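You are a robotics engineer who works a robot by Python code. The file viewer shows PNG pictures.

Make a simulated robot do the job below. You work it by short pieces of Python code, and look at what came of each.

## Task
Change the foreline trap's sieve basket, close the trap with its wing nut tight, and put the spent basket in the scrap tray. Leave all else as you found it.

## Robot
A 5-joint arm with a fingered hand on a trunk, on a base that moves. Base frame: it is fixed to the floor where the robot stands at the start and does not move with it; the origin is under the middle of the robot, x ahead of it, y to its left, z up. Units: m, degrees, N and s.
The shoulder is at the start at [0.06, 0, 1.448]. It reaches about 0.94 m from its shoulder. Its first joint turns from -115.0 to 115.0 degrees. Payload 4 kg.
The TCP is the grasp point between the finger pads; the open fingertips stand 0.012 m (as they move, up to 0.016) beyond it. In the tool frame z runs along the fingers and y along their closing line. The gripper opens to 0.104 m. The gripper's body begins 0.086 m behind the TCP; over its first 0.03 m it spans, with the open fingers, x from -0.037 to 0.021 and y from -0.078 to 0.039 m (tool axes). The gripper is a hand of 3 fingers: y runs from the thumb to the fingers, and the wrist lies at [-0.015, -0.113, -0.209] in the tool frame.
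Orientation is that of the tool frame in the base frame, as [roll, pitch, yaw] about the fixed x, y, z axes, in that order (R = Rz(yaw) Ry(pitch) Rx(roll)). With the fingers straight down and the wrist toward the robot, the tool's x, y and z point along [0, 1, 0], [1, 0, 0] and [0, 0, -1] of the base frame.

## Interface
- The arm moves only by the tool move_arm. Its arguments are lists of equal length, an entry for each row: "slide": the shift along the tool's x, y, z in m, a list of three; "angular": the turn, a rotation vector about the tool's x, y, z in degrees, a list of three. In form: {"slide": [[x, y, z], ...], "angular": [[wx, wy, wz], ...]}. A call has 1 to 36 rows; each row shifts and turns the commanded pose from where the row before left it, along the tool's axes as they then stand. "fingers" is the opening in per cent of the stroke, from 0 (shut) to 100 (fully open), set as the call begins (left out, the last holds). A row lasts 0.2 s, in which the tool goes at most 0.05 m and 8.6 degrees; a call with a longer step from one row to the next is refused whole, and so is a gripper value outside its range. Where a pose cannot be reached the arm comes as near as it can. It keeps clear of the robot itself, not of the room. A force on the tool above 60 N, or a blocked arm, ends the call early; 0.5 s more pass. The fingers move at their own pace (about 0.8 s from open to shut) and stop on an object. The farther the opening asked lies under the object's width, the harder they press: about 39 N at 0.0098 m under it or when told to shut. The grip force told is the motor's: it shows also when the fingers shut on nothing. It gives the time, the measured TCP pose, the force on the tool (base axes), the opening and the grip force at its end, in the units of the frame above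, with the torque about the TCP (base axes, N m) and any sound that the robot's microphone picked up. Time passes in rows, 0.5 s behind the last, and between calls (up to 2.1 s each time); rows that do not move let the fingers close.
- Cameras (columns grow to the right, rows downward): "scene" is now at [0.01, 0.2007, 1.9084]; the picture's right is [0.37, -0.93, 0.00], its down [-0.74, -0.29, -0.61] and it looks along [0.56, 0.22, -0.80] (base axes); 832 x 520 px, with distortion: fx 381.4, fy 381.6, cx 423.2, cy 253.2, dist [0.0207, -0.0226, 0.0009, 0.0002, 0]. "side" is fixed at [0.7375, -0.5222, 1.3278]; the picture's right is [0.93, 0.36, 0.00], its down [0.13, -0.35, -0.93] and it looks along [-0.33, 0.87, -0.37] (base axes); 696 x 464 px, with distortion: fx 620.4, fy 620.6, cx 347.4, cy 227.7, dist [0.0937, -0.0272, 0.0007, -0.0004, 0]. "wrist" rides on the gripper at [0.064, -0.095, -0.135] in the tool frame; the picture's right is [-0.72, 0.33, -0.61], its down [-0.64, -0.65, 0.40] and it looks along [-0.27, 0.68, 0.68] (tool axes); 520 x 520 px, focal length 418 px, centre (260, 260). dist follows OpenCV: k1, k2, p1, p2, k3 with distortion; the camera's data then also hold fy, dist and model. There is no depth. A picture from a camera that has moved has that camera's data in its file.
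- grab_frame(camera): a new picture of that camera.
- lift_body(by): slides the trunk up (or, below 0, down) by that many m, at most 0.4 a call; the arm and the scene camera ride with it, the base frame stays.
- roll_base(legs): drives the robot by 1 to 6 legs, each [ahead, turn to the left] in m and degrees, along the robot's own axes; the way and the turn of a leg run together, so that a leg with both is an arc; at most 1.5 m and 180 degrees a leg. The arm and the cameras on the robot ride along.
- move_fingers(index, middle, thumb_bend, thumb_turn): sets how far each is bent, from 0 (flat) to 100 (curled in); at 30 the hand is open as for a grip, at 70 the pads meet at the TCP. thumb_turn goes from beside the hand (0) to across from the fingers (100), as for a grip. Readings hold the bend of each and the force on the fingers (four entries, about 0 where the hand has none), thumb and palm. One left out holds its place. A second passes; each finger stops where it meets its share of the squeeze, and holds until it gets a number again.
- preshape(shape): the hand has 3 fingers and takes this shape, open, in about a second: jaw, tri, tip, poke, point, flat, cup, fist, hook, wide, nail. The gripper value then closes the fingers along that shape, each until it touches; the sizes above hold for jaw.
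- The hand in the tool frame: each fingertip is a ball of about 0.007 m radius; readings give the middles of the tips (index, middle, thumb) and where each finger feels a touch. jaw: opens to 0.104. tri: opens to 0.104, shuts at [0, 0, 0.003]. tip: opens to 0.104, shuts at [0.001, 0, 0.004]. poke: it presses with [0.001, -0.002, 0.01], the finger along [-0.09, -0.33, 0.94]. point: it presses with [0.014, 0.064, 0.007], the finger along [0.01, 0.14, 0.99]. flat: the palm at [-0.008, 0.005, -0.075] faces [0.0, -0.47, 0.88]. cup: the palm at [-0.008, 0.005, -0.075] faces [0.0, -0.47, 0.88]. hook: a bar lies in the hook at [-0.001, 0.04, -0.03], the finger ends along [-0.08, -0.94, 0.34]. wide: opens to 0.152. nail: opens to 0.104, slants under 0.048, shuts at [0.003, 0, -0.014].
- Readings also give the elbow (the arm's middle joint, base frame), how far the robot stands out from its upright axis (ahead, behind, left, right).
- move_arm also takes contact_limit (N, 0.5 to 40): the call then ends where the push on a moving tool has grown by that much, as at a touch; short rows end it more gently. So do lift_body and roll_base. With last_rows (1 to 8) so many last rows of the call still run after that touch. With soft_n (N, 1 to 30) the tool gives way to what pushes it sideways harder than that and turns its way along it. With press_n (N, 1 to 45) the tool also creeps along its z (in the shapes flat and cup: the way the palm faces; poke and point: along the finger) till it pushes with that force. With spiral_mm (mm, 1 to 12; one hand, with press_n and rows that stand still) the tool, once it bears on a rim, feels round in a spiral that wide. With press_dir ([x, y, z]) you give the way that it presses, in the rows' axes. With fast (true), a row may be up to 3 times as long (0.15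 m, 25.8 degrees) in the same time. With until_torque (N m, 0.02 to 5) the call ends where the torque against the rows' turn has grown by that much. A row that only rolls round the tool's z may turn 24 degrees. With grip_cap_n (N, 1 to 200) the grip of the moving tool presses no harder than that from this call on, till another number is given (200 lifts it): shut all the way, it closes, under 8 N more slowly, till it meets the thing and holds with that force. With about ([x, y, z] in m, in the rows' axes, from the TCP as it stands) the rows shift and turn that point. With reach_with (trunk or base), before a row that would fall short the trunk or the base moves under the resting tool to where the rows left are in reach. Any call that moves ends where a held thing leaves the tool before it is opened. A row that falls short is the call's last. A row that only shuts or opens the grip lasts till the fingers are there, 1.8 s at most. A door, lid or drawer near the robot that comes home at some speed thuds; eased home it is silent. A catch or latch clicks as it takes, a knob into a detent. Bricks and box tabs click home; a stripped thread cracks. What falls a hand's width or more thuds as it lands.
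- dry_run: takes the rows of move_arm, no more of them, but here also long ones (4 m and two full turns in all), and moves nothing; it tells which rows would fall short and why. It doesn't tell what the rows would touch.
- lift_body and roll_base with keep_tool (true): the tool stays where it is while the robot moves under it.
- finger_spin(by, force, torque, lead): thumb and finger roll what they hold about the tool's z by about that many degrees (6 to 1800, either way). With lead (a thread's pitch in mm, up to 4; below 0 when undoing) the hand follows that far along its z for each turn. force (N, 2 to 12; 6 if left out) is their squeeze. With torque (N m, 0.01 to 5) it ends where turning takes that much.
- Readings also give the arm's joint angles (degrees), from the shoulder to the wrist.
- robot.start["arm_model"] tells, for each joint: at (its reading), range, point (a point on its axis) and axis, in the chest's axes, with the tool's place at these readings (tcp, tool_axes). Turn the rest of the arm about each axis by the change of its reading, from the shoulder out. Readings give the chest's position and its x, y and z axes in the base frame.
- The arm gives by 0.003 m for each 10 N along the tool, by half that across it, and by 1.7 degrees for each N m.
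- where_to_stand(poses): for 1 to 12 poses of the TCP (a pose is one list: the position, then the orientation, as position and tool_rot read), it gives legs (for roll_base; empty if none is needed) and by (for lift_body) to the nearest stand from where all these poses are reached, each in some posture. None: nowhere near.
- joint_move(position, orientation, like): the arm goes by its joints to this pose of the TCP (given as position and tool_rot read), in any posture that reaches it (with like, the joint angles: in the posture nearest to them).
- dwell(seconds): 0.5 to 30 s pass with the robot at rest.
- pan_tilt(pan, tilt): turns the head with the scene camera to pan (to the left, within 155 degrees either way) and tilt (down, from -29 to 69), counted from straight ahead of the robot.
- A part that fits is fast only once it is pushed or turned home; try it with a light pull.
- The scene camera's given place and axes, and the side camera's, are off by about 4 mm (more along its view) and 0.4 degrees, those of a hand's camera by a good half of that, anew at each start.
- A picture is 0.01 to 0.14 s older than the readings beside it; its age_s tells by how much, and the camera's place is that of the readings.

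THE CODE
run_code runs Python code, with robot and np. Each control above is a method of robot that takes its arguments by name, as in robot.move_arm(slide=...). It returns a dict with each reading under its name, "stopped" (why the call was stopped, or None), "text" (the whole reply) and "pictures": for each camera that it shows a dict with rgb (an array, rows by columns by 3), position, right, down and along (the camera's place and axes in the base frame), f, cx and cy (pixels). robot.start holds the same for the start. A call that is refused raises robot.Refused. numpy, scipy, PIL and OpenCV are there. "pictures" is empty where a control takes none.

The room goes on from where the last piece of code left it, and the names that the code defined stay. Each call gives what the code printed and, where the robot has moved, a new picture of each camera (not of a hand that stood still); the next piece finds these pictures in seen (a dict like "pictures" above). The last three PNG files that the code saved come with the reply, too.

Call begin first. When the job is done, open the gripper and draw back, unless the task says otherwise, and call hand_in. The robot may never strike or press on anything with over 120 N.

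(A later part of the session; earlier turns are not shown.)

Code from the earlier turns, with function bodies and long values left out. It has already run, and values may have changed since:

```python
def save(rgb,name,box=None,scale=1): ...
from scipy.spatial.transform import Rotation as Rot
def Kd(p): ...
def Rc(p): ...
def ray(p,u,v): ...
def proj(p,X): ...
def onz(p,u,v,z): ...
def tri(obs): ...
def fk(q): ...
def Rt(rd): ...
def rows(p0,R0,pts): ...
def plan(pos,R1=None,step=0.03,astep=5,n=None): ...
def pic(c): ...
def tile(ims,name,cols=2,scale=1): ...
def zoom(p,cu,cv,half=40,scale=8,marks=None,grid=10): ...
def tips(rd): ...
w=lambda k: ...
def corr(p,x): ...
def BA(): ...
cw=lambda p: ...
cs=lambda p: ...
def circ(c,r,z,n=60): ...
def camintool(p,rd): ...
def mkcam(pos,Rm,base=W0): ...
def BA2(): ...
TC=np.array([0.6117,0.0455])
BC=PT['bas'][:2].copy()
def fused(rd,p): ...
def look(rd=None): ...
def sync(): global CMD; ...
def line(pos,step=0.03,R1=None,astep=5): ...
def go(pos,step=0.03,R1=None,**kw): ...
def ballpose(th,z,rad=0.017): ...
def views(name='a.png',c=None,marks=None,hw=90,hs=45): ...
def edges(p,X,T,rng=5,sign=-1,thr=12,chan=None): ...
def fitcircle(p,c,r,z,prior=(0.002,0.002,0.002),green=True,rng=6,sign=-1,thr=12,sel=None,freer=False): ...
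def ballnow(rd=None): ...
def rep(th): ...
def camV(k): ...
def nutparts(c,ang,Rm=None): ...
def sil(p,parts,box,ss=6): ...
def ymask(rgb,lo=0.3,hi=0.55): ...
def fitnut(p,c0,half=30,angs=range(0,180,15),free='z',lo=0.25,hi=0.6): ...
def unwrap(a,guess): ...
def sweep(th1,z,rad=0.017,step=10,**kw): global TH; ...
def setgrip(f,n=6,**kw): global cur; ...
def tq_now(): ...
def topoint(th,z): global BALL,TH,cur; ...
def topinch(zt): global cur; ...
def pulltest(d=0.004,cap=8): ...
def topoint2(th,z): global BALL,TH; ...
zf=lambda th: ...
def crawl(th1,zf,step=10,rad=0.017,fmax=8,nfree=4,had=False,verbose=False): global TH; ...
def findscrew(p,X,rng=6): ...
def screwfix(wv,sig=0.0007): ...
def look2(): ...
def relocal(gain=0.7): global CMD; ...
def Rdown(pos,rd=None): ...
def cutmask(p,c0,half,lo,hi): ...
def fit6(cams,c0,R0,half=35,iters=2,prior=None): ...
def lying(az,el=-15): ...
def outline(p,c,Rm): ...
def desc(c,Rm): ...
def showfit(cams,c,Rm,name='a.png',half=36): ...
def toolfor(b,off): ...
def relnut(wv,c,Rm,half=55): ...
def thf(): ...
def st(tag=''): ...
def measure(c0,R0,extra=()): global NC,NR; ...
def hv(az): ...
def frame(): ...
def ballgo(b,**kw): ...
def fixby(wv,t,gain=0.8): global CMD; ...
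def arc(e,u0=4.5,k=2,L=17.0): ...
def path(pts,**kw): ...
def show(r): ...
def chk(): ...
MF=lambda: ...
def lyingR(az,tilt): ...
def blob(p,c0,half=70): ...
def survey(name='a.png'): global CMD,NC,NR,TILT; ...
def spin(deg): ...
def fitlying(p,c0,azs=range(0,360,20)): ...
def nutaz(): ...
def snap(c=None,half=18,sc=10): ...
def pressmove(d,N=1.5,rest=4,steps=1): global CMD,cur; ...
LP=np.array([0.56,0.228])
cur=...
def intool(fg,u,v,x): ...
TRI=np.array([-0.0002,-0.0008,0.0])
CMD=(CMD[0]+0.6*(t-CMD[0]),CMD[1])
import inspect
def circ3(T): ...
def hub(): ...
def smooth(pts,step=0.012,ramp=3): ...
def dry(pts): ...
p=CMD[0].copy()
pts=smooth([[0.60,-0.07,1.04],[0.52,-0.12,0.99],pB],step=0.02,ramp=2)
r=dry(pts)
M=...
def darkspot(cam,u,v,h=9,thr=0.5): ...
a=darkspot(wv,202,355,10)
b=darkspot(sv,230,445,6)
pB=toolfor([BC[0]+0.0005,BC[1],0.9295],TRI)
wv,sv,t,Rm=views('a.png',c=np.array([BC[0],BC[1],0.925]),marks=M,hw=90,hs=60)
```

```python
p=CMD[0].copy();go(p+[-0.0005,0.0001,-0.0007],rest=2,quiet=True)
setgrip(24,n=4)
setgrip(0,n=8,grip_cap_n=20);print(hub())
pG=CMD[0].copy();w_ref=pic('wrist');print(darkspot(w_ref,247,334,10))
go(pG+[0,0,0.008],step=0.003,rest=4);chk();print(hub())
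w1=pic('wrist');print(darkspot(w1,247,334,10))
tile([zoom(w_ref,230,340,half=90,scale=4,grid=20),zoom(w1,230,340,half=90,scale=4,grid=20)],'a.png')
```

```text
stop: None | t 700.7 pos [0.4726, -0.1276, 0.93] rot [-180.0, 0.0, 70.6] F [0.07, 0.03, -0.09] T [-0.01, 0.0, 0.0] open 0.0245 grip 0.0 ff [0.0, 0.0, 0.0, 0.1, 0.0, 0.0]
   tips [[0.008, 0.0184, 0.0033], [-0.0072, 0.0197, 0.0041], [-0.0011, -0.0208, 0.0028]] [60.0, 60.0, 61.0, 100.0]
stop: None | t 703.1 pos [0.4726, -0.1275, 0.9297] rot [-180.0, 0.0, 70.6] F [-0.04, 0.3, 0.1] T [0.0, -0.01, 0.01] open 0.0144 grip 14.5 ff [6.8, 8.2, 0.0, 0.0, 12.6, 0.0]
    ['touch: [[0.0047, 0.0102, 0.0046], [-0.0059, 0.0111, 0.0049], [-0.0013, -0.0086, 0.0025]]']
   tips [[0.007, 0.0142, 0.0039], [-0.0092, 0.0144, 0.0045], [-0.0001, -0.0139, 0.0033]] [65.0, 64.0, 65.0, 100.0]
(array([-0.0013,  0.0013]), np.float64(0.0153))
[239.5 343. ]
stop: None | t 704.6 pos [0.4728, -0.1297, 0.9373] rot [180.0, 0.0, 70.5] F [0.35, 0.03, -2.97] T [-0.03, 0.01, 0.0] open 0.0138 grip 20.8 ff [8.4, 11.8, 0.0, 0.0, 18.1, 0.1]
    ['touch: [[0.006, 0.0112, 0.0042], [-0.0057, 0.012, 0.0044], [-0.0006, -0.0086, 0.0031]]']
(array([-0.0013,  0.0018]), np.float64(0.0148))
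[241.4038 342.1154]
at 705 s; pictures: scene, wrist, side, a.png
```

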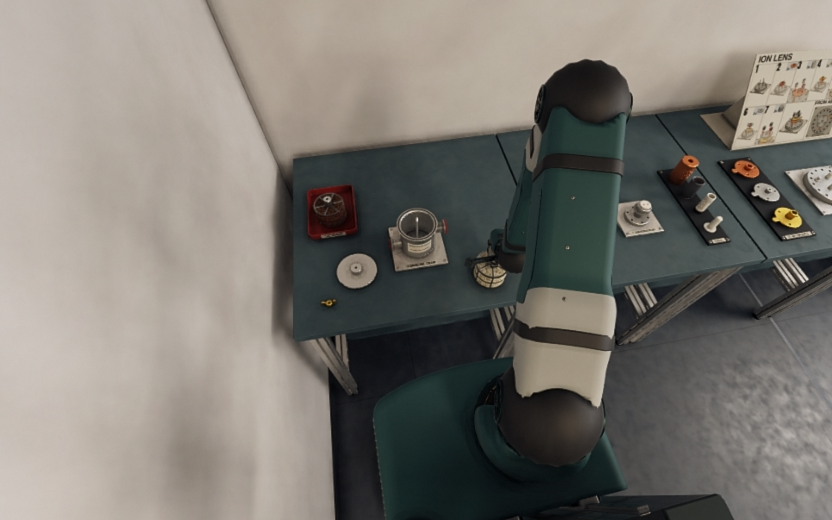

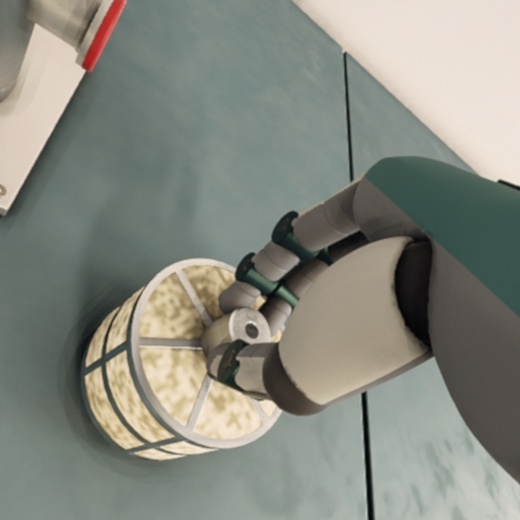

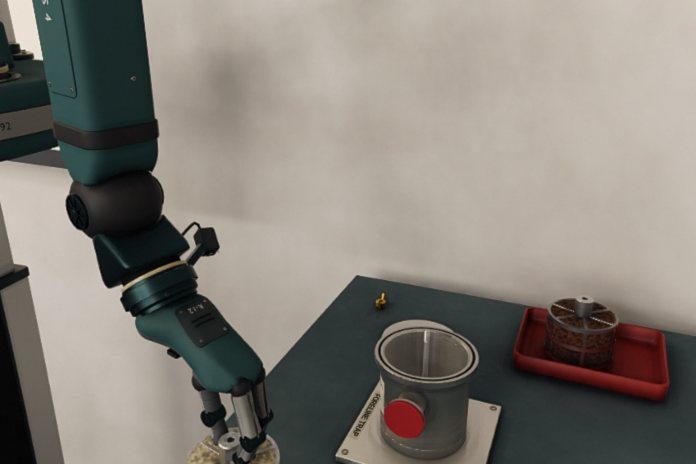

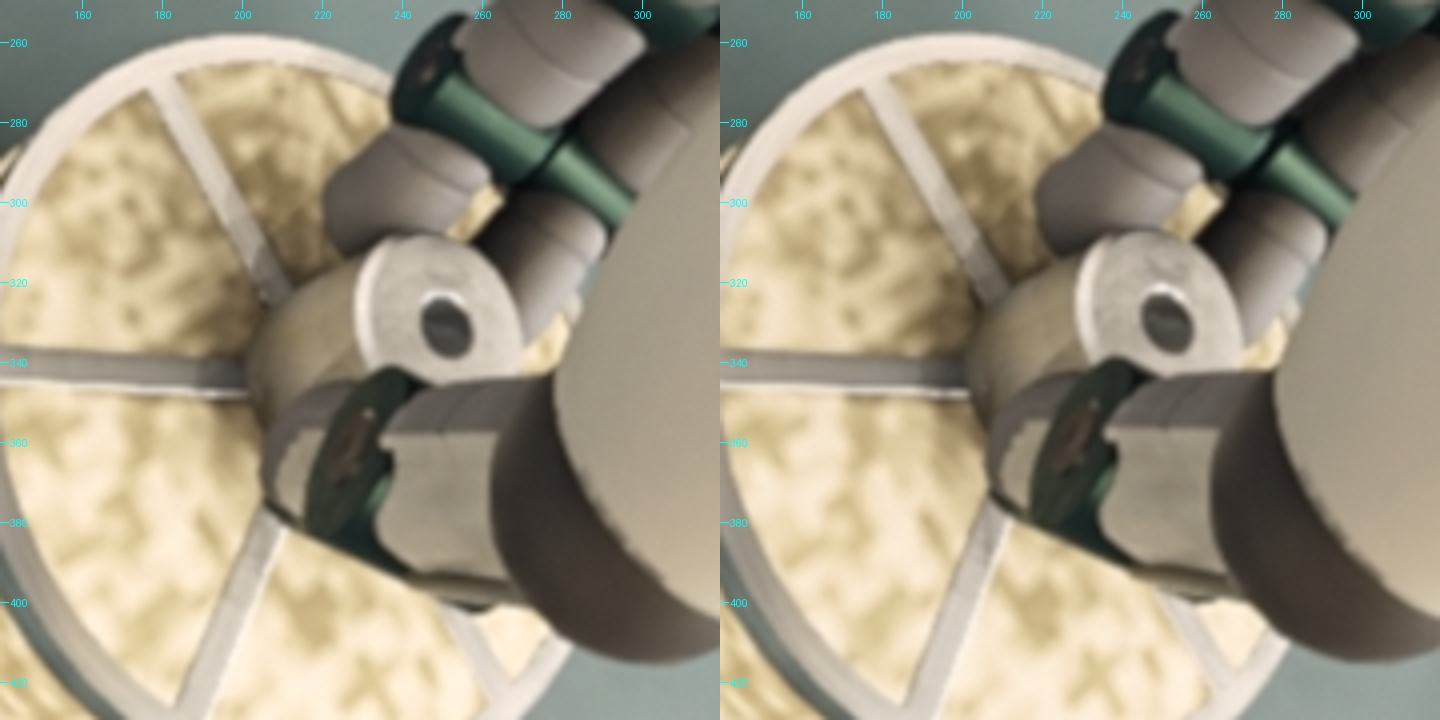

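```python
pts=smooth([[0.48,-0.13,0.965],[0.56,-0.13,1.06],[0.60,-0.07,1.078],[0.6105,0.0462,1.078]],step=0.012)
print(len(pts));r=dry(pts)
if 'every row' in r['text']:
    path(pts,rest=3);chk();print(hub())
    wv,sv,t,Rm,n,res=look2();print(t,CMD[0],n,res)
    tile([zoom(wv,180,370,half=120,scale=3,grid=20),zoom(sv,428,305,half=72,scale=5,grid=20)],'a.png')
```

```text
32
every row is in reach
fingertips at the last pose, as now bent (base frame): [[0.623, 0.056, 1.075], [0.626, 0.038, 1.075], [0.597, 0.046, 1.076]]
stop: None | t 711.7 pos [0.6104, 0.0465, 1.0781] rot [-179.8, 0.0, 93.1] F [-0.48, -0.27, -3.24] T [0.0, 0.04, -0.01] open 0.0137 grip 19.8 ff [9.7, 12.2, 0.0, 0.0, 17.8, 0.0]
    ['touch: [[0.0058, 0.0097, 0.0039], [-0.0058, 0.0116, 0.0041], [0.001, -0.0093, 0.0034]]']
(array([-0.0014,  0.0013]), np.float64(0.0153))
[0.6115 0.0462 1.0787] [0.6105 0.0462 1.078 ] 1 [ 0.3 -0.2]
at 712 s; pictures: scene, wrist, side, a.png
```

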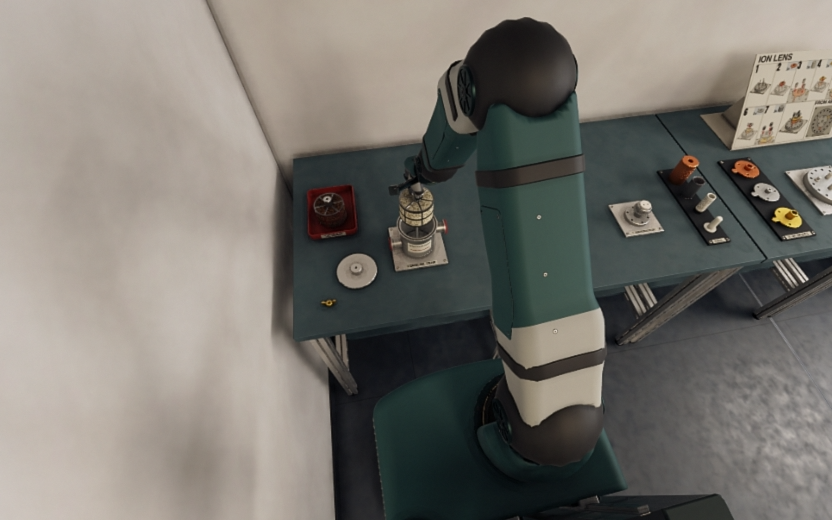

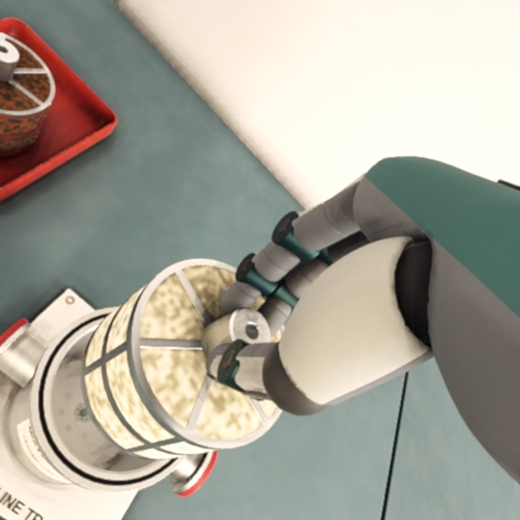

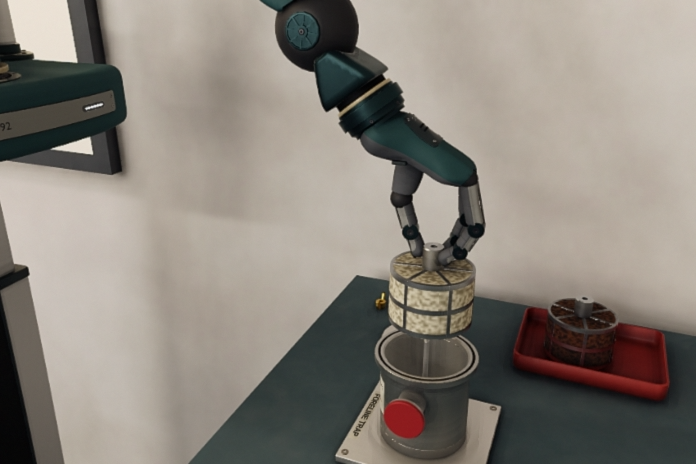

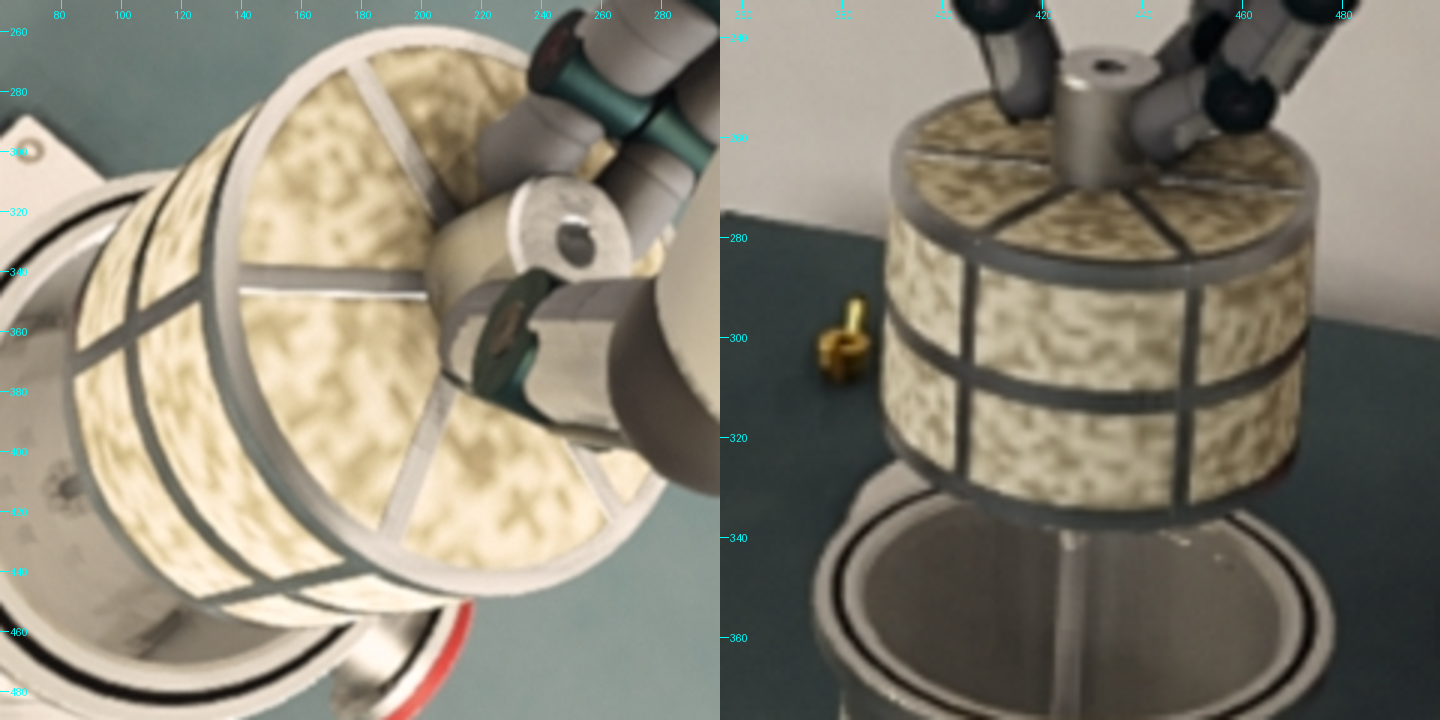

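```python
from scipy import ndimage as ni
from scipy.optimize import least_squares
def cylR(a): return Rot.from_rotvec([a[0],a[1],0]).as_matrix()
def cylpts(x,spec):
    c=x[:3];R=cylR(x[3:5]);r=x[5]
    out=[]
    for kind,ang,h in spec:
        out.append(c+R@np.array([r*np.cos(ang),r*np.sin(ang),h]))
    return np.array(out)
def overlay(x,cams,name,hs=(0,0.004,0.0285,0.0325,0.057,0.061)):
    c=x[:3];R=cylR(x[3:5]);r=x[5];A=np.linspace(0,2*np.pi,72,endpoint=False)
    P=np.vstack([c+np.c_[r*np.cos(A),r*np.sin(A),np.full(72,h)]@R.T for h in hs]+[c+np.c_[0.011*np.cos(A[::3]),0.011*np.sin(A[::3]),np.full(24,0.083)]@R.T,[c+R@[0,0,0.083]],[c]])
    wv,sv=cams;m=c+R@[0,0,0.04]
    tile([zoom(wv,*proj(wv,m)[0],half=120,scale=4,grid=20,marks=proj(wv,P)),zoom(sv,*proj(sv,m)[0],half=60,scale=8,grid=20,marks=proj(sv,P))],name)
hw_=darkspot(wv,251,330,6);hs_=darkspot(sv,433,246,3);print(hw_,hs_)
top=tri([(wv,*hw_),(sv,*hs_)]);print(top)
top=top[0] if isinstance(top,tuple) else top
x0=np.r_[top-[0,0,0.083],0,0,0.043];overlay(x0,(wv,sv),'a.png')
```

```text
[251.3814 330.7373] [433.0909 245.7273]
(array([0.6139, 0.045 , 1.0816]), [0.0001, 0.0001])
at 712 s; pictures: a.png
```

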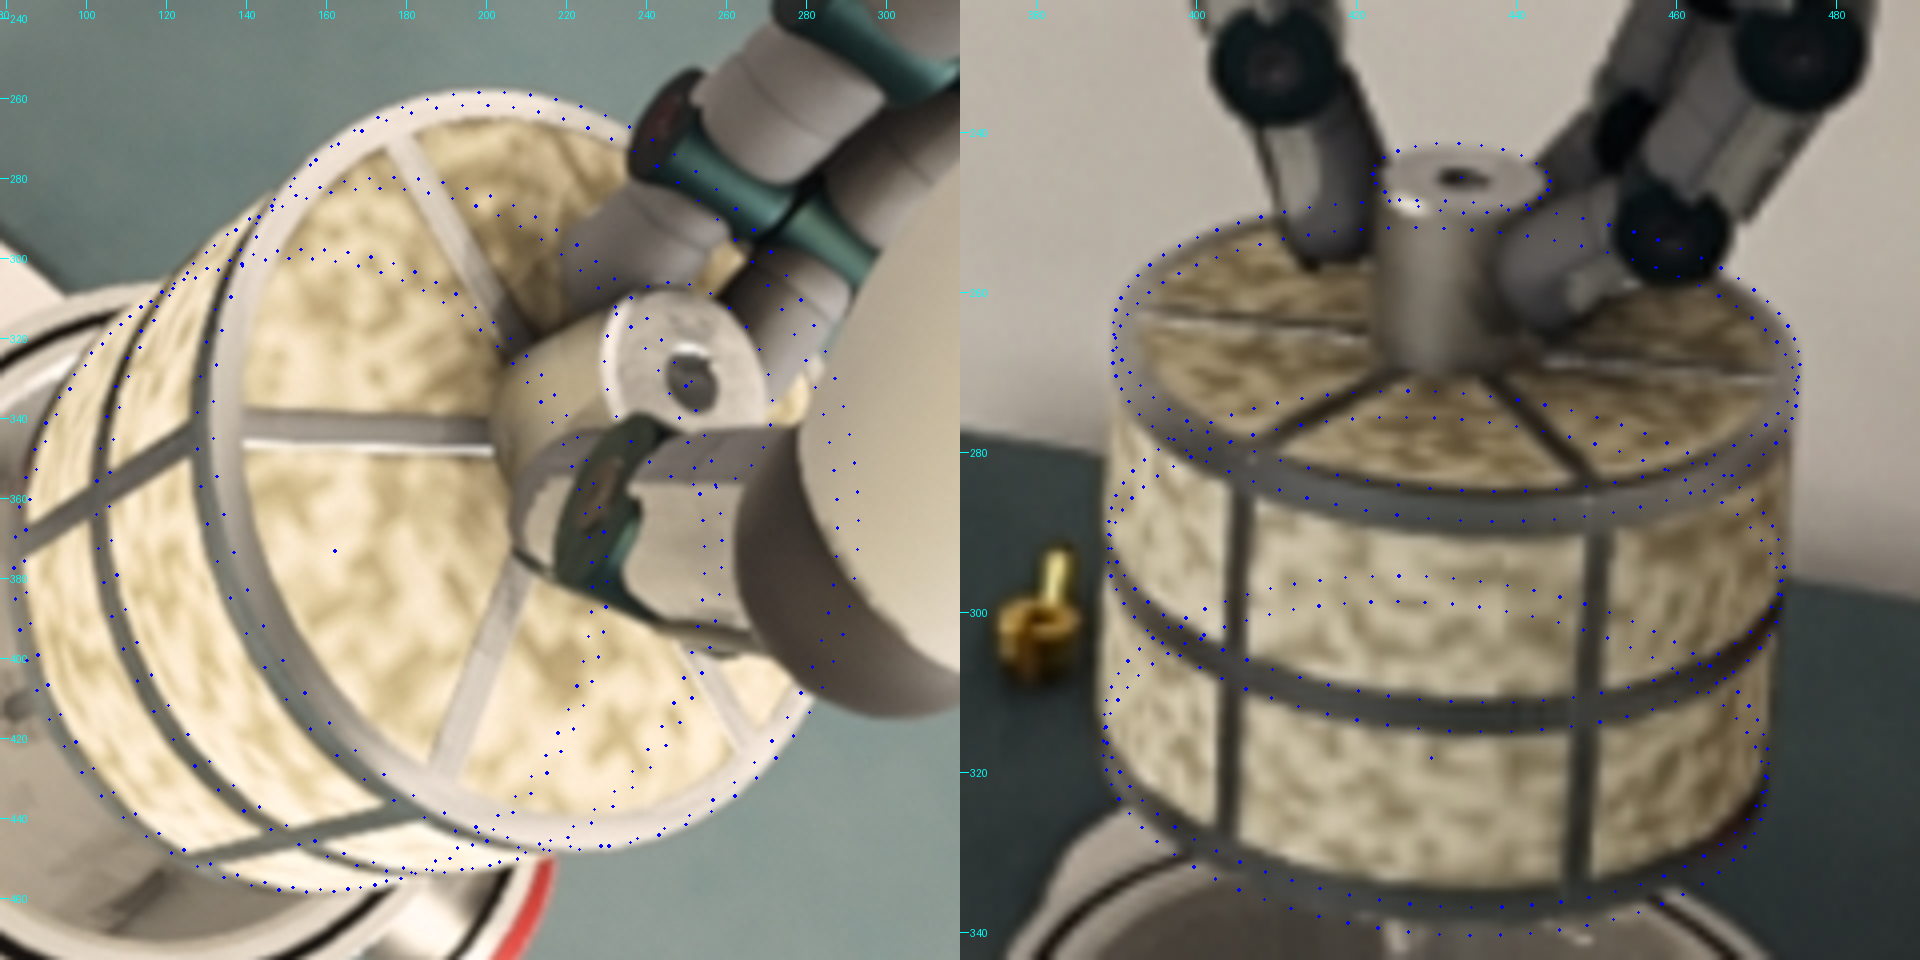

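```python
print('rod tip px',proj(sv,np.array([*TC,0.982])),proj(sv,np.array([*TC,0.96])))
row=sv['rgb'][345:360,415:437].astype(float).mean((0,2));print(np.c_[np.arange(415,437),row.round(0)].T)
p=CMD[0].copy();pIns=p+[-0.0017,0.0006,0]
go([pIns[0],pIns[1],1.068],step=0.004,rest=3,contact_limit=2);chk()
F0=MF();print(F0)
for i in range(8):
    p=CMD[0].copy();go(p+[0,0,-0.0015],rest=3,quiet=True)
    print(CMD[0],cur['position'],MF(),cur['ft_torque'],cur['opening'])
    if MF()[2]>-1.7: break
```

```text
rod tip px [[426.8435 331.4228]] [[425.9947 349.2883]]
[[415. 416. 417. 418. 419. 420. 421. 422. 423. 424. 425. 426. 427. 428.
  429. 430. 431. 432. 433. 434. 435. 436.]
 [ 58.  61.  62.  63.  62.  59.  58.  59.  80. 104. 106.  97.  90.  82.
   69.  67.  70.  76.  78.  79.  76.  74.]]
stop: None | t 713.1 pos [0.6099, 0.0467, 1.0698] rot [-179.8, 0.0, 93.2] F [0.31, 0.06, -3.22] T [-0.03, 0.03, 0.02] open 0.0141 grip 20.0 ff [10.8, 11.5, 0.0, 0.0, 18.9, 0.1]
    ['touch: [[0.0066, 0.0103, 0.003], [-0.0072, 0.0115, 0.0045], [-0.0007, -0.0087, 0.0029]]']
[ 0.31  0.06 -3.22]
[0.6088 0.0468 1.0665] [0.6094, 0.0477, 1.067] [-0.17 -0.07 -3.48] [-0.01, 0.02, -0.01] 0.0141
[0.6088 0.0468 1.065 ] [0.6101, 0.0464, 1.0657] [-0.05 -0.1  -3.53] [-0.01, 0.01, -0.01] 0.0141
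[0.6088 0.0468 1.0635] [0.6091, 0.0467, 1.0635] [-0.23 -0.04 -3.12] [0.04, 0.01, 0.02] 0.0139
[0.6088 0.0468 1.062 ] [0.6091, 0.0469, 1.0629] [ 0.18  0.32 -3.09] [0.01, 0.01, 0.0] 0.0133
[0.6088 0.0468 1.0605] [0.6088, 0.0466, 1.0613] [-0.05  0.03 -2.95] [0.02, 0.03, -0.02] 0.0133
[0.6088 0.0468 1.059 ] [0.6098, 0.0468, 1.0603] [-0.09 -0.1  -3.02] [0.02, 0.04, 0.02] 0.0133
[0.6088 0.0468 1.0575] [0.6086, 0.0472, 1.0583] [-0.17 -0.16 -3.18] [-0.03, 0.02, 0.01] 0.0137
[0.6088 0.0468 1.056 ] [0.6102, 0.0463, 1.0572] [ 0.11  0.2  -3.35] [-0.03, 0.03, 0.0] 0.0144
at 721 s; pictures: scene, wrist, side
```

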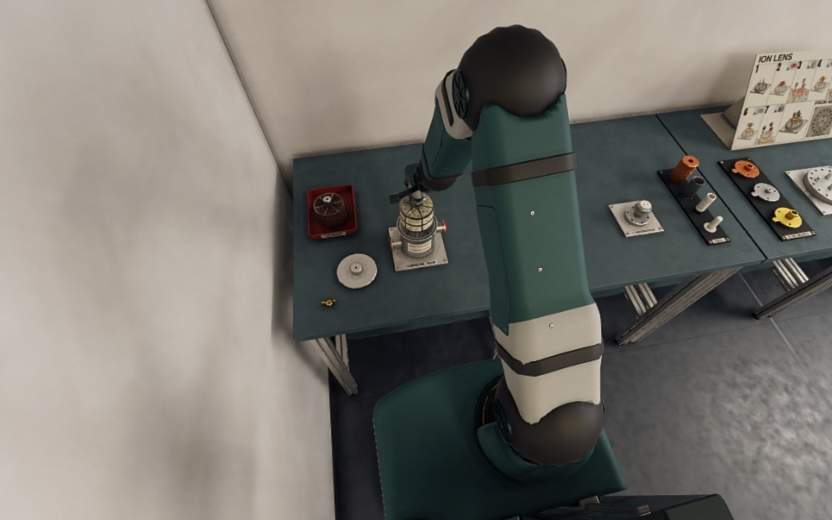

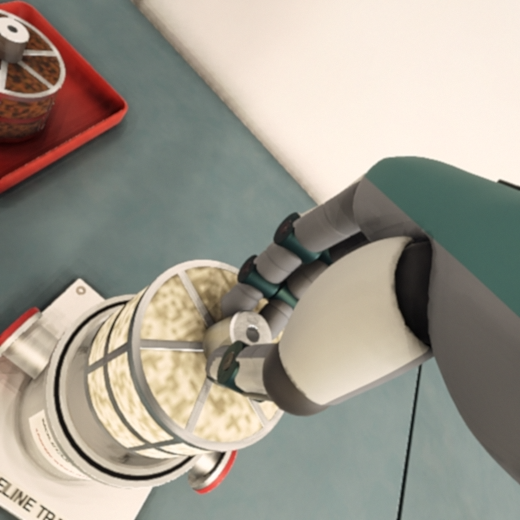

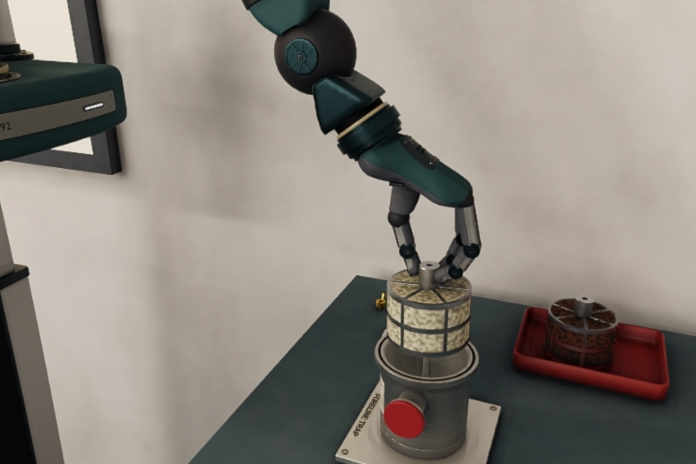

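```python
for z in (1.045,1.034,1.022,1.005,0.988,0.972,0.960):
    F=MF();p=CMD[0].copy()
    d=np.clip(F[:2]*0.0003,-0.0005,0.0005)*(np.abs(F[:2])>0.4)
    go([p[0]+d[0],p[1]+d[1],z],step=0.004,rest=3,contact_limit=3.5,quiet=True)
    print(CMD[0],cur['position'],MF(),cur['ft_torque'],cur['opening'],hub())
    if cur['stopped'] or MF()[2]>-1.5: break
```

```text
[0.6088 0.0468 1.045 ] [0.609, 0.0467, 1.046] [ 0.48 -0.18 -3.19] [0.01, 0.01, 0.0] 0.0142 (array([-0.0015,  0.0016]), np.float64(0.0154))
[0.6089 0.0468 1.034 ] [0.6083, 0.0469, 1.0358] [-0.09 -0.07 -2.85] [0.01, -0.01, 0.0] 0.014 (array([-0.0011,  0.0008]), np.float64(0.0158))
[0.6089 0.0468 1.022 ] [0.6078, 0.0466, 1.0237] [-0.22  0.11 -3.43] [0.01, -0.01, 0.02] 0.0136 (array([-0.    ,  0.0005]), np.float64(0.0153))
[0.6089 0.0468 1.005 ] [0.6085, 0.0469, 1.0068] [-0.02  0.11 -3.17] [0.01, 0.01, 0.02] 0.0138 (array([-0.0031,  0.0006]), np.float64(0.0148))
[0.6089 0.0468 0.988 ] [0.6094, 0.0481, 0.9887] [ 2.16  1.2  -2.38] [0.02, -0.02, -0.01] 0.0131 (array([-0.0021,  0.0012]), np.float64(0.015))
[0.6094 0.0472 0.972 ] [0.6089, 0.0486, 0.9728] [ 0.33  1.9  -2.96] [-0.01, 0.03, -0.01] 0.0129 (array([-0.0035,  0.0008]), np.float64(0.0149))
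[0.6094 0.0477 0.96  ] [0.6091, 0.0466, 0.9598] [ 1.06  0.81 -3.14] [0.0, 0.01, -0.02] 0.0136 (array([-0.0035,  0.0008]), np.float64(0.0149))
at 732 s; pictures: scene, wrist, side
```

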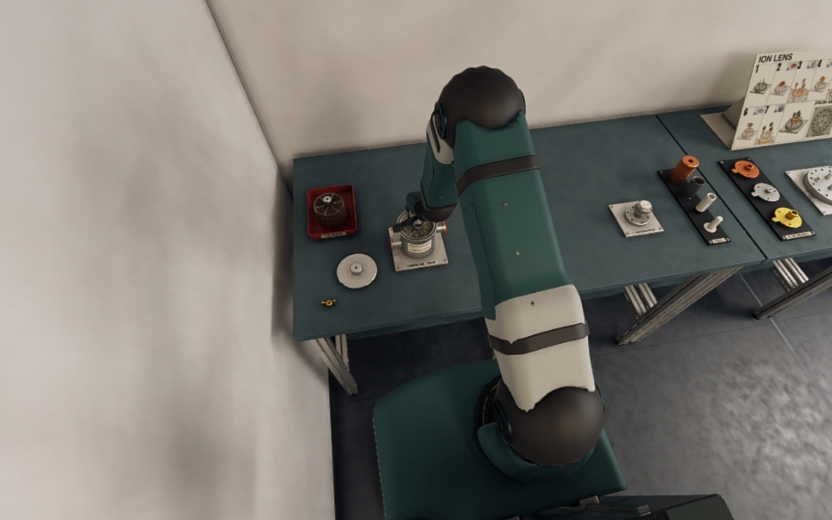

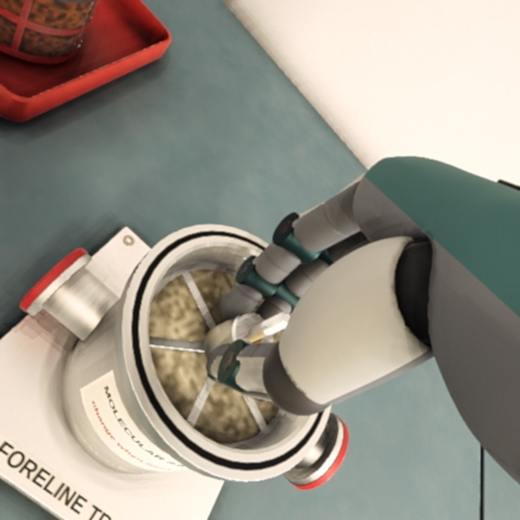

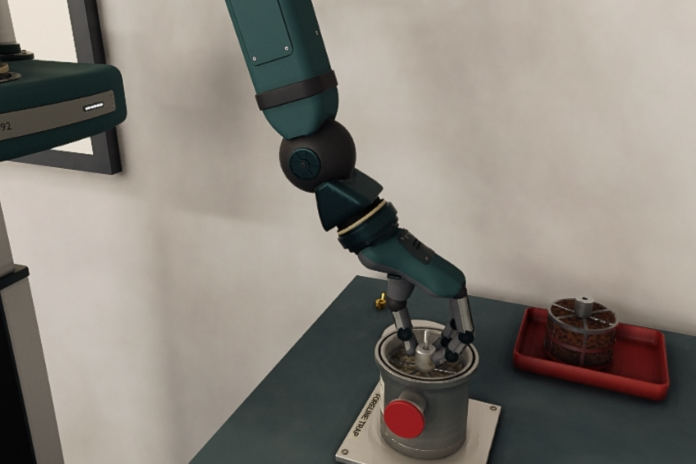

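```python
p=CMD[0].copy();go([p[0]+0.0003,p[1]+0.0002,0.951],step=0.003,rest=3,contact_limit=3.5)
if not cur['stopped']:
    for i in range(8):
        p=CMD[0].copy();go(p+[0,0,-0.0012],rest=3,quiet=True)
        print(CMD[0],cur['position'],MF(),cur['opening'],cur['finger forces'])
        if MF()[2]>0.8: break
wv,sv,t,Rm=views('a.png',c=np.array([*TC,0.95]),marks=np.vstack([circ(TC,0.011,0.951)]),hw=90,hs=60)
```

```text
stop: None | t 733.7 pos [0.6096, 0.0473, 0.9513] rot [-179.9, -0.1, 93.2] F [-0.02, -0.05, -3.64] T [0.03, -0.01, -0.02] open 0.0136 grip 20.0 ff [5.5, 14.5, 0.1, 0.0, 17.9, 0.0]
    ['touch: [[0.0053, 0.0081, 0.0032], [-0.0074, 0.011, 0.0039], [-0.0016, -0.0091, 0.0022]]']
[0.6097 0.0479 0.9498] [0.6097, 0.0475, 0.951] [-0.13  0.2  -3.22] 0.013 [5.4, 14.6, 0.0, 0.0, 18.3, 0.0]
[0.6097 0.0479 0.9486] [0.6103, 0.0483, 0.9501] [-0.34 -0.24 -1.58] 0.013 [5.3, 14.7, 0.1, 0.1, 18.4, 0.0]
[0.6097 0.0479 0.9474] [0.6098, 0.0481, 0.9498] [ 0.88 -0.22  0.1 ] 0.0131 [5.5, 15.1, 0.0, 0.0, 18.7, 0.1]
[0.6097 0.0479 0.9462] [0.6095, 0.0476, 0.9489] [0.41 0.58 2.53] 0.0136 [5.8, 13.9, 0.1, 0.0, 17.4, 0.0]
at 738 s; pictures: scene, wrist, side, a.png
```

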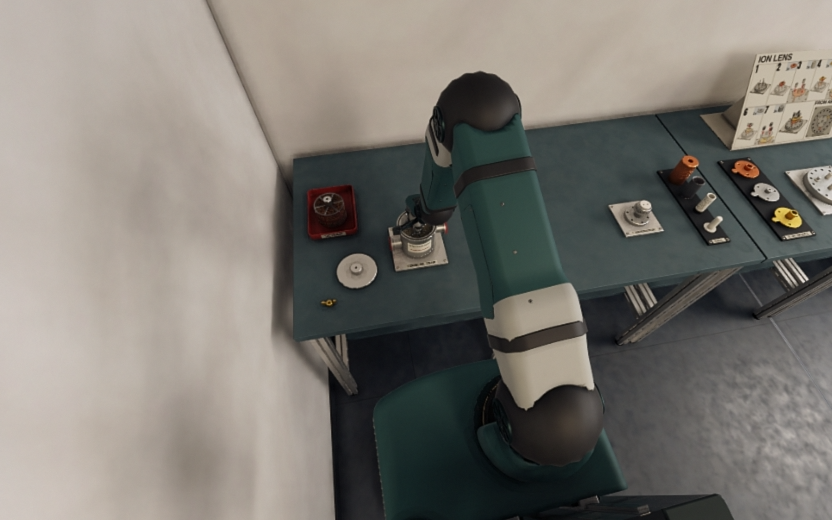

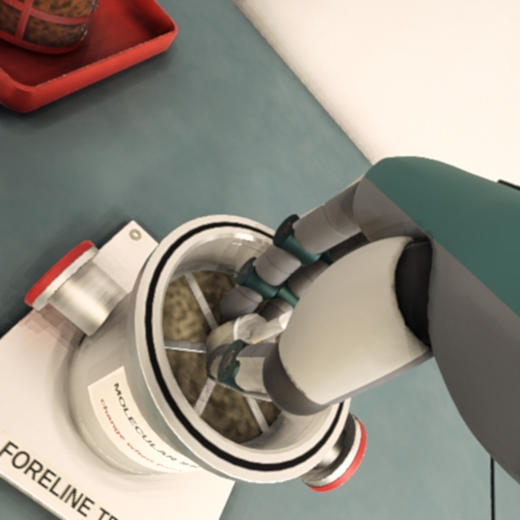

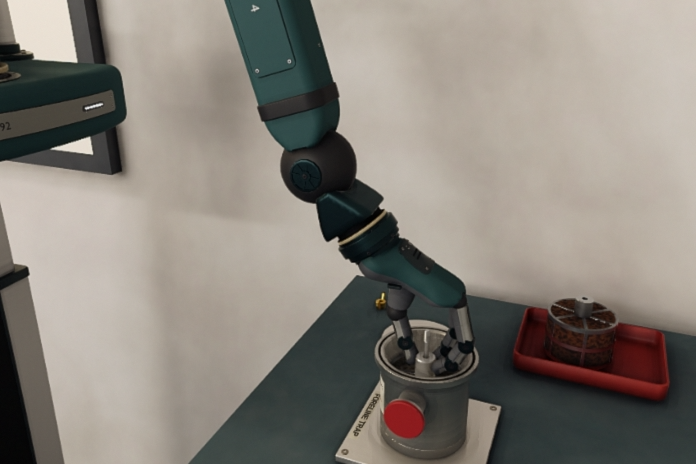

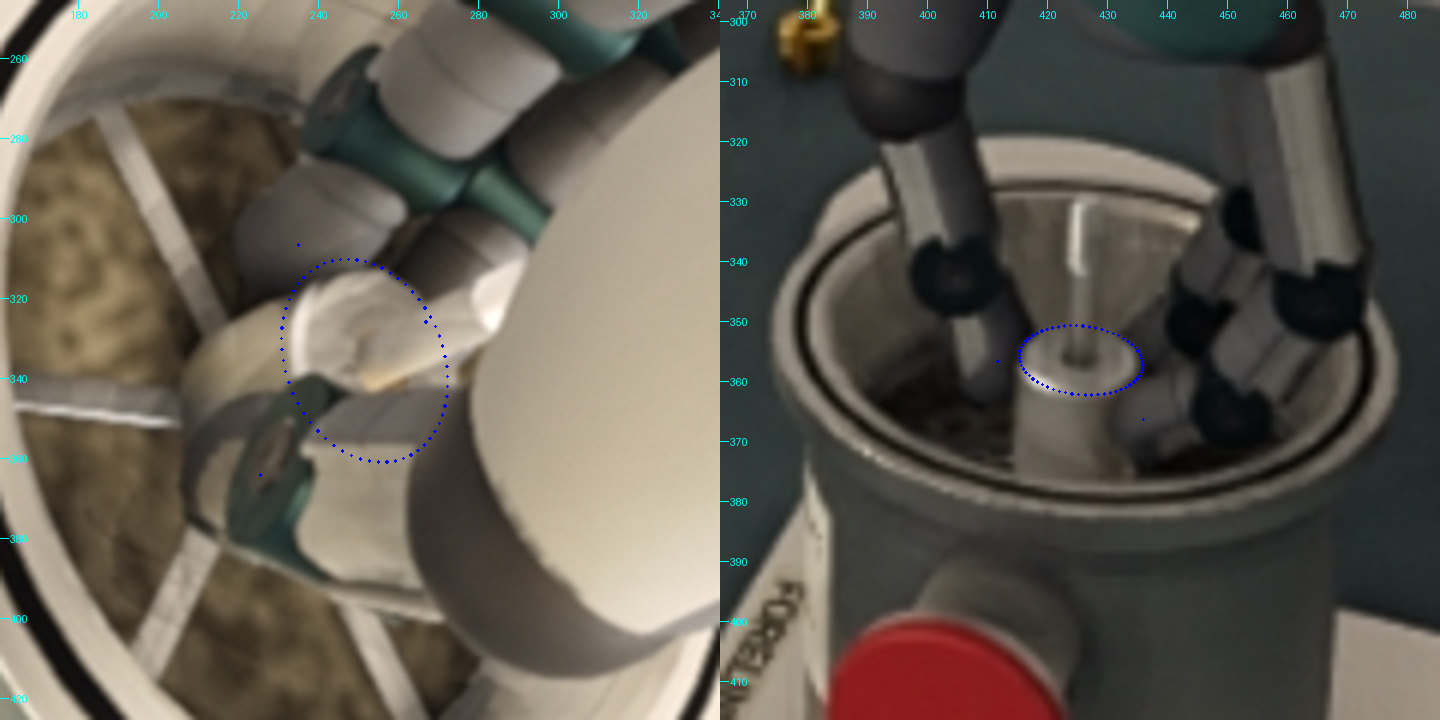

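```python
p=CMD[0].copy();go(p+[0,0,0.0014],rest=2)
setgrip(23,n=6)
p=CMD[0].copy();go(p+[0.0008,-0.0008,0.004],rest=2,contact_limit=3);chk()
p=CMD[0].copy();go(p+[0,0,0.02],step=0.005,rest=2,contact_limit=3);chk()
setgrip(32,n=3)
p=CMD[0].copy();go([p[0],p[1],1.03],step=0.012,rest=3,contact_limit=3);chk()
wv,sv,t,Rm=views('a.png',c=np.array([*TC,0.95]),marks=np.vstack([circ(TC,0.011,0.951)]),hw=90,hs=60)
```

```text
stop: None | t 738.2 pos [0.6095, 0.0475, 0.9491] rot [180.0, 0.0, 93.5] F [0.66, 1.56, 1.25] T [-0.02, 0.03, 0.09] open 0.0136 grip 19.4 ff [5.9, 13.7, 0.0, 0.0, 17.3, 0.0]
    ['touch: [[0.0052, 0.0082, 0.0028], [-0.0086, 0.0107, 0.0029], [-0.0004, -0.0093, 0.0036]]']
stop: None | t 741.0 pos [0.6094, 0.0481, 0.9494] rot [180.0, -0.1, 93.3] F [0.1, -0.08, -0.21] T [0.02, -0.01, 0.0] open 0.0222 grip 0.1 ff [0.0, 0.2, 0.0, 0.0, 0.0, 0.1]
   tips [[0.0089, 0.0191, 0.004], [-0.0086, 0.0182, 0.0041], [-0.0002, -0.0197, 0.0029]] [61.0, 61.0, 62.0, 100.0]
stop: None | t 741.9 pos [0.6103, 0.0485, 0.9526] rot [180.0, 0.0, 93.3] F [0.36, -0.45, -0.05] T [-0.02, 0.02, -0.01] open 0.0222 grip 0.0 ff [0.0, 0.1, 0.1, 0.1, 0.1, 0.0]
stop: None | t 743.2 pos [0.6099, 0.0471, 0.9727] rot [180.0, 0.0, 93.3] F [0.2, 0.36, 0.06] T [-0.03, 0.0, -0.01] open 0.0222 grip 0.1 ff [0.0, 0.1, 0.0, 0.0, 0.1, 0.1]
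stop: None | t 744.5 pos [0.6099, 0.0471, 0.9725] rot [180.0, 0.0, 93.3] F [0.32, 0.06, 0.08] T [-0.02, 0.0, 0.02] open 0.031 grip 0.1 ff [0.1, 0.1, 0.1, 0.1, 0.0, 0.0]
   tips [[0.0089, 0.0237, 0.004], [-0.009, 0.0237, 0.0043], [0.0004, -0.0259, 0.0031]] [57.0, 57.0, 58.0, 100.0]
stop: None | t 747.5 pos [0.6113, 0.0485, 1.0311] rot [180.0, 0.0, 93.3] F [-0.14, -0.06, -0.47] T [0.02, -0.03, -0.01] open 0.031 grip 0.2 ff [0.0, 0.0, 0.1, 0.0, 0.0, 0.0]
at 748 s; pictures: scene, wrist, side, a.png
```

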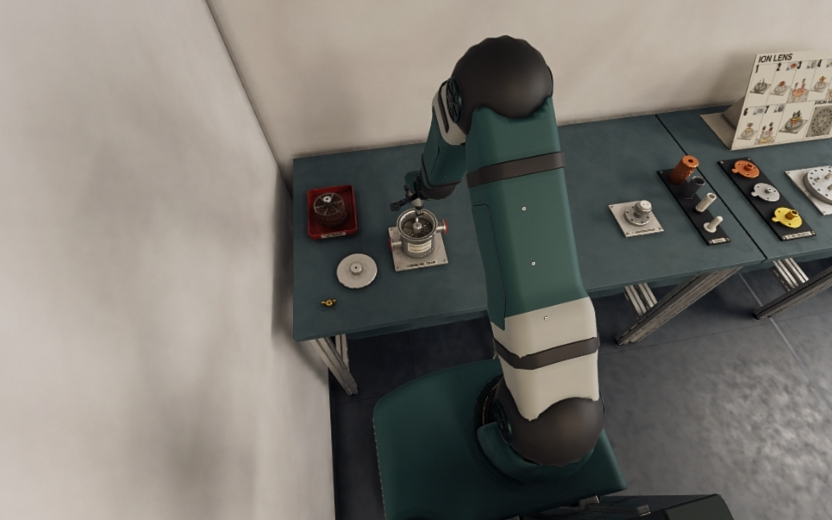

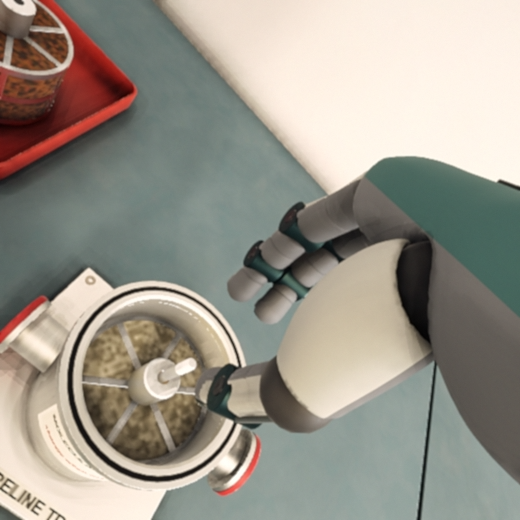

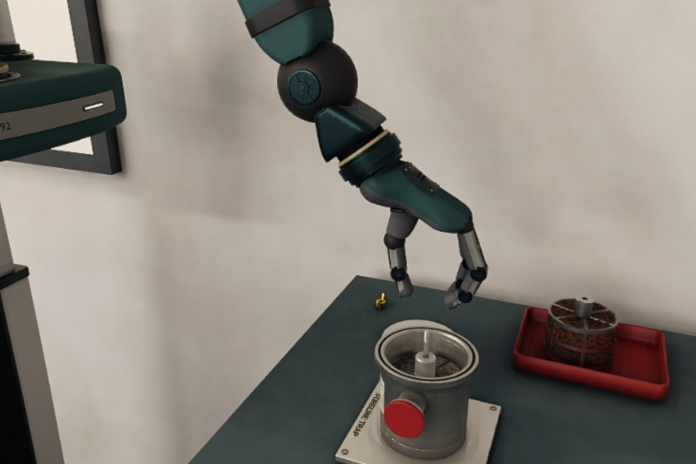

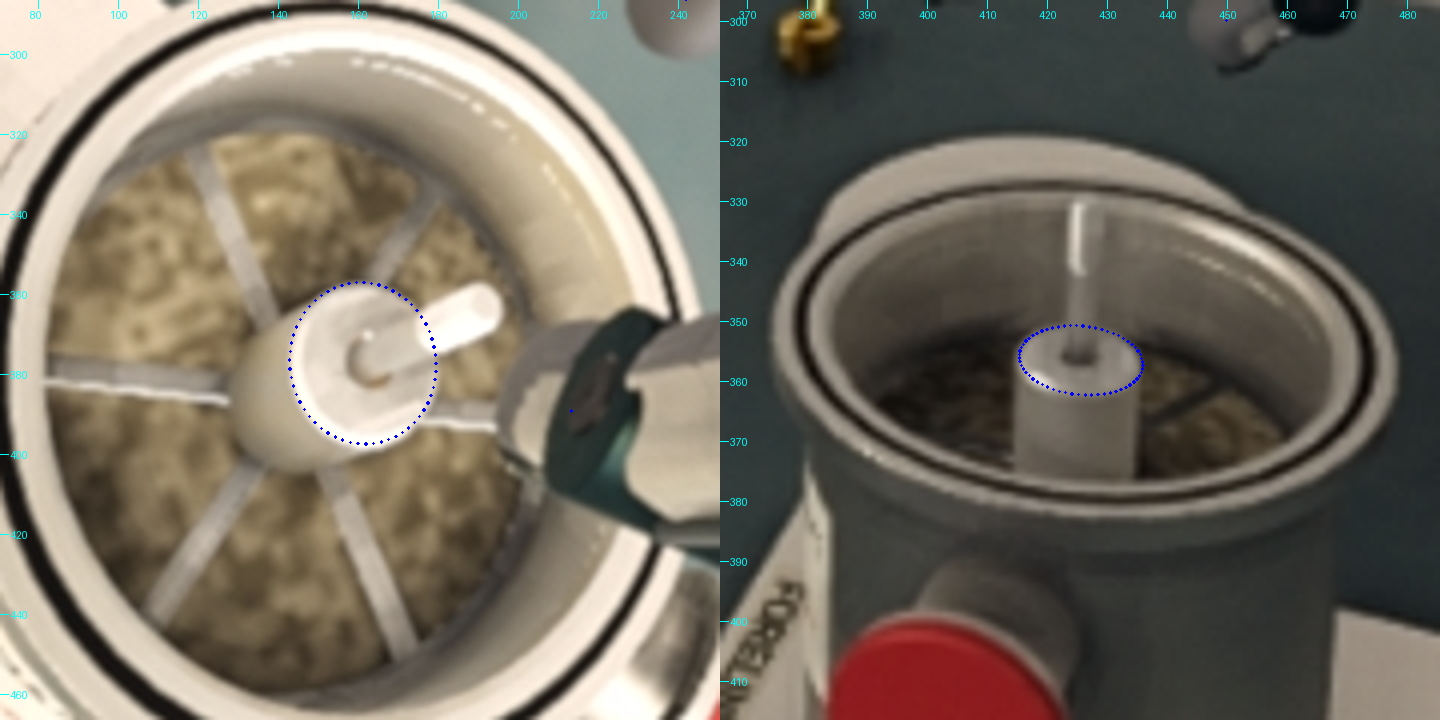

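```python
print(LP)
pL=toolfor([LP[0],LP[1],0.90],TRI)
pts=smooth([[0.59,0.15,1.03],[0.565,0.22,0.97],pL],step=0.02,ramp=2)
r=dry(pts)
if 'every row' in r['text']:
    path(pts,rest=3,fingers=46);chk()
    wv,sv,t,Rm=look();print(t,CMD[0])
    M=np.vstack([circ(LP[:2],0.015,0.871),circ(LP[:2],0.055,0.855)])
    tile([zoom(wv,190,360,half=130,scale=3,grid=20,marks=proj(wv,M))],'a.png')
```

```text
[0.56  0.228]
every row is in reach
fingertips at the last pose, as now bent (base frame): [[0.579, 0.246, 0.897], [0.586, 0.229, 0.897], [0.537, 0.219, 0.898]]
stop: None | t 751.4 pos [0.56, 0.2295, 0.9034] rot [-179.8, -0.2, 112.7] F [0.18, -0.09, 0.12] T [0.03, 0.02, 0.02] open 0.0442 grip 0.1 ff [0.0, 0.1, 0.0, 0.0, 0.0, 0.1]
[0.5601 0.2291 0.9024] [0.5607 0.2285 0.9   ]
at 751 s; pictures: scene, wrist, side, a.png
```

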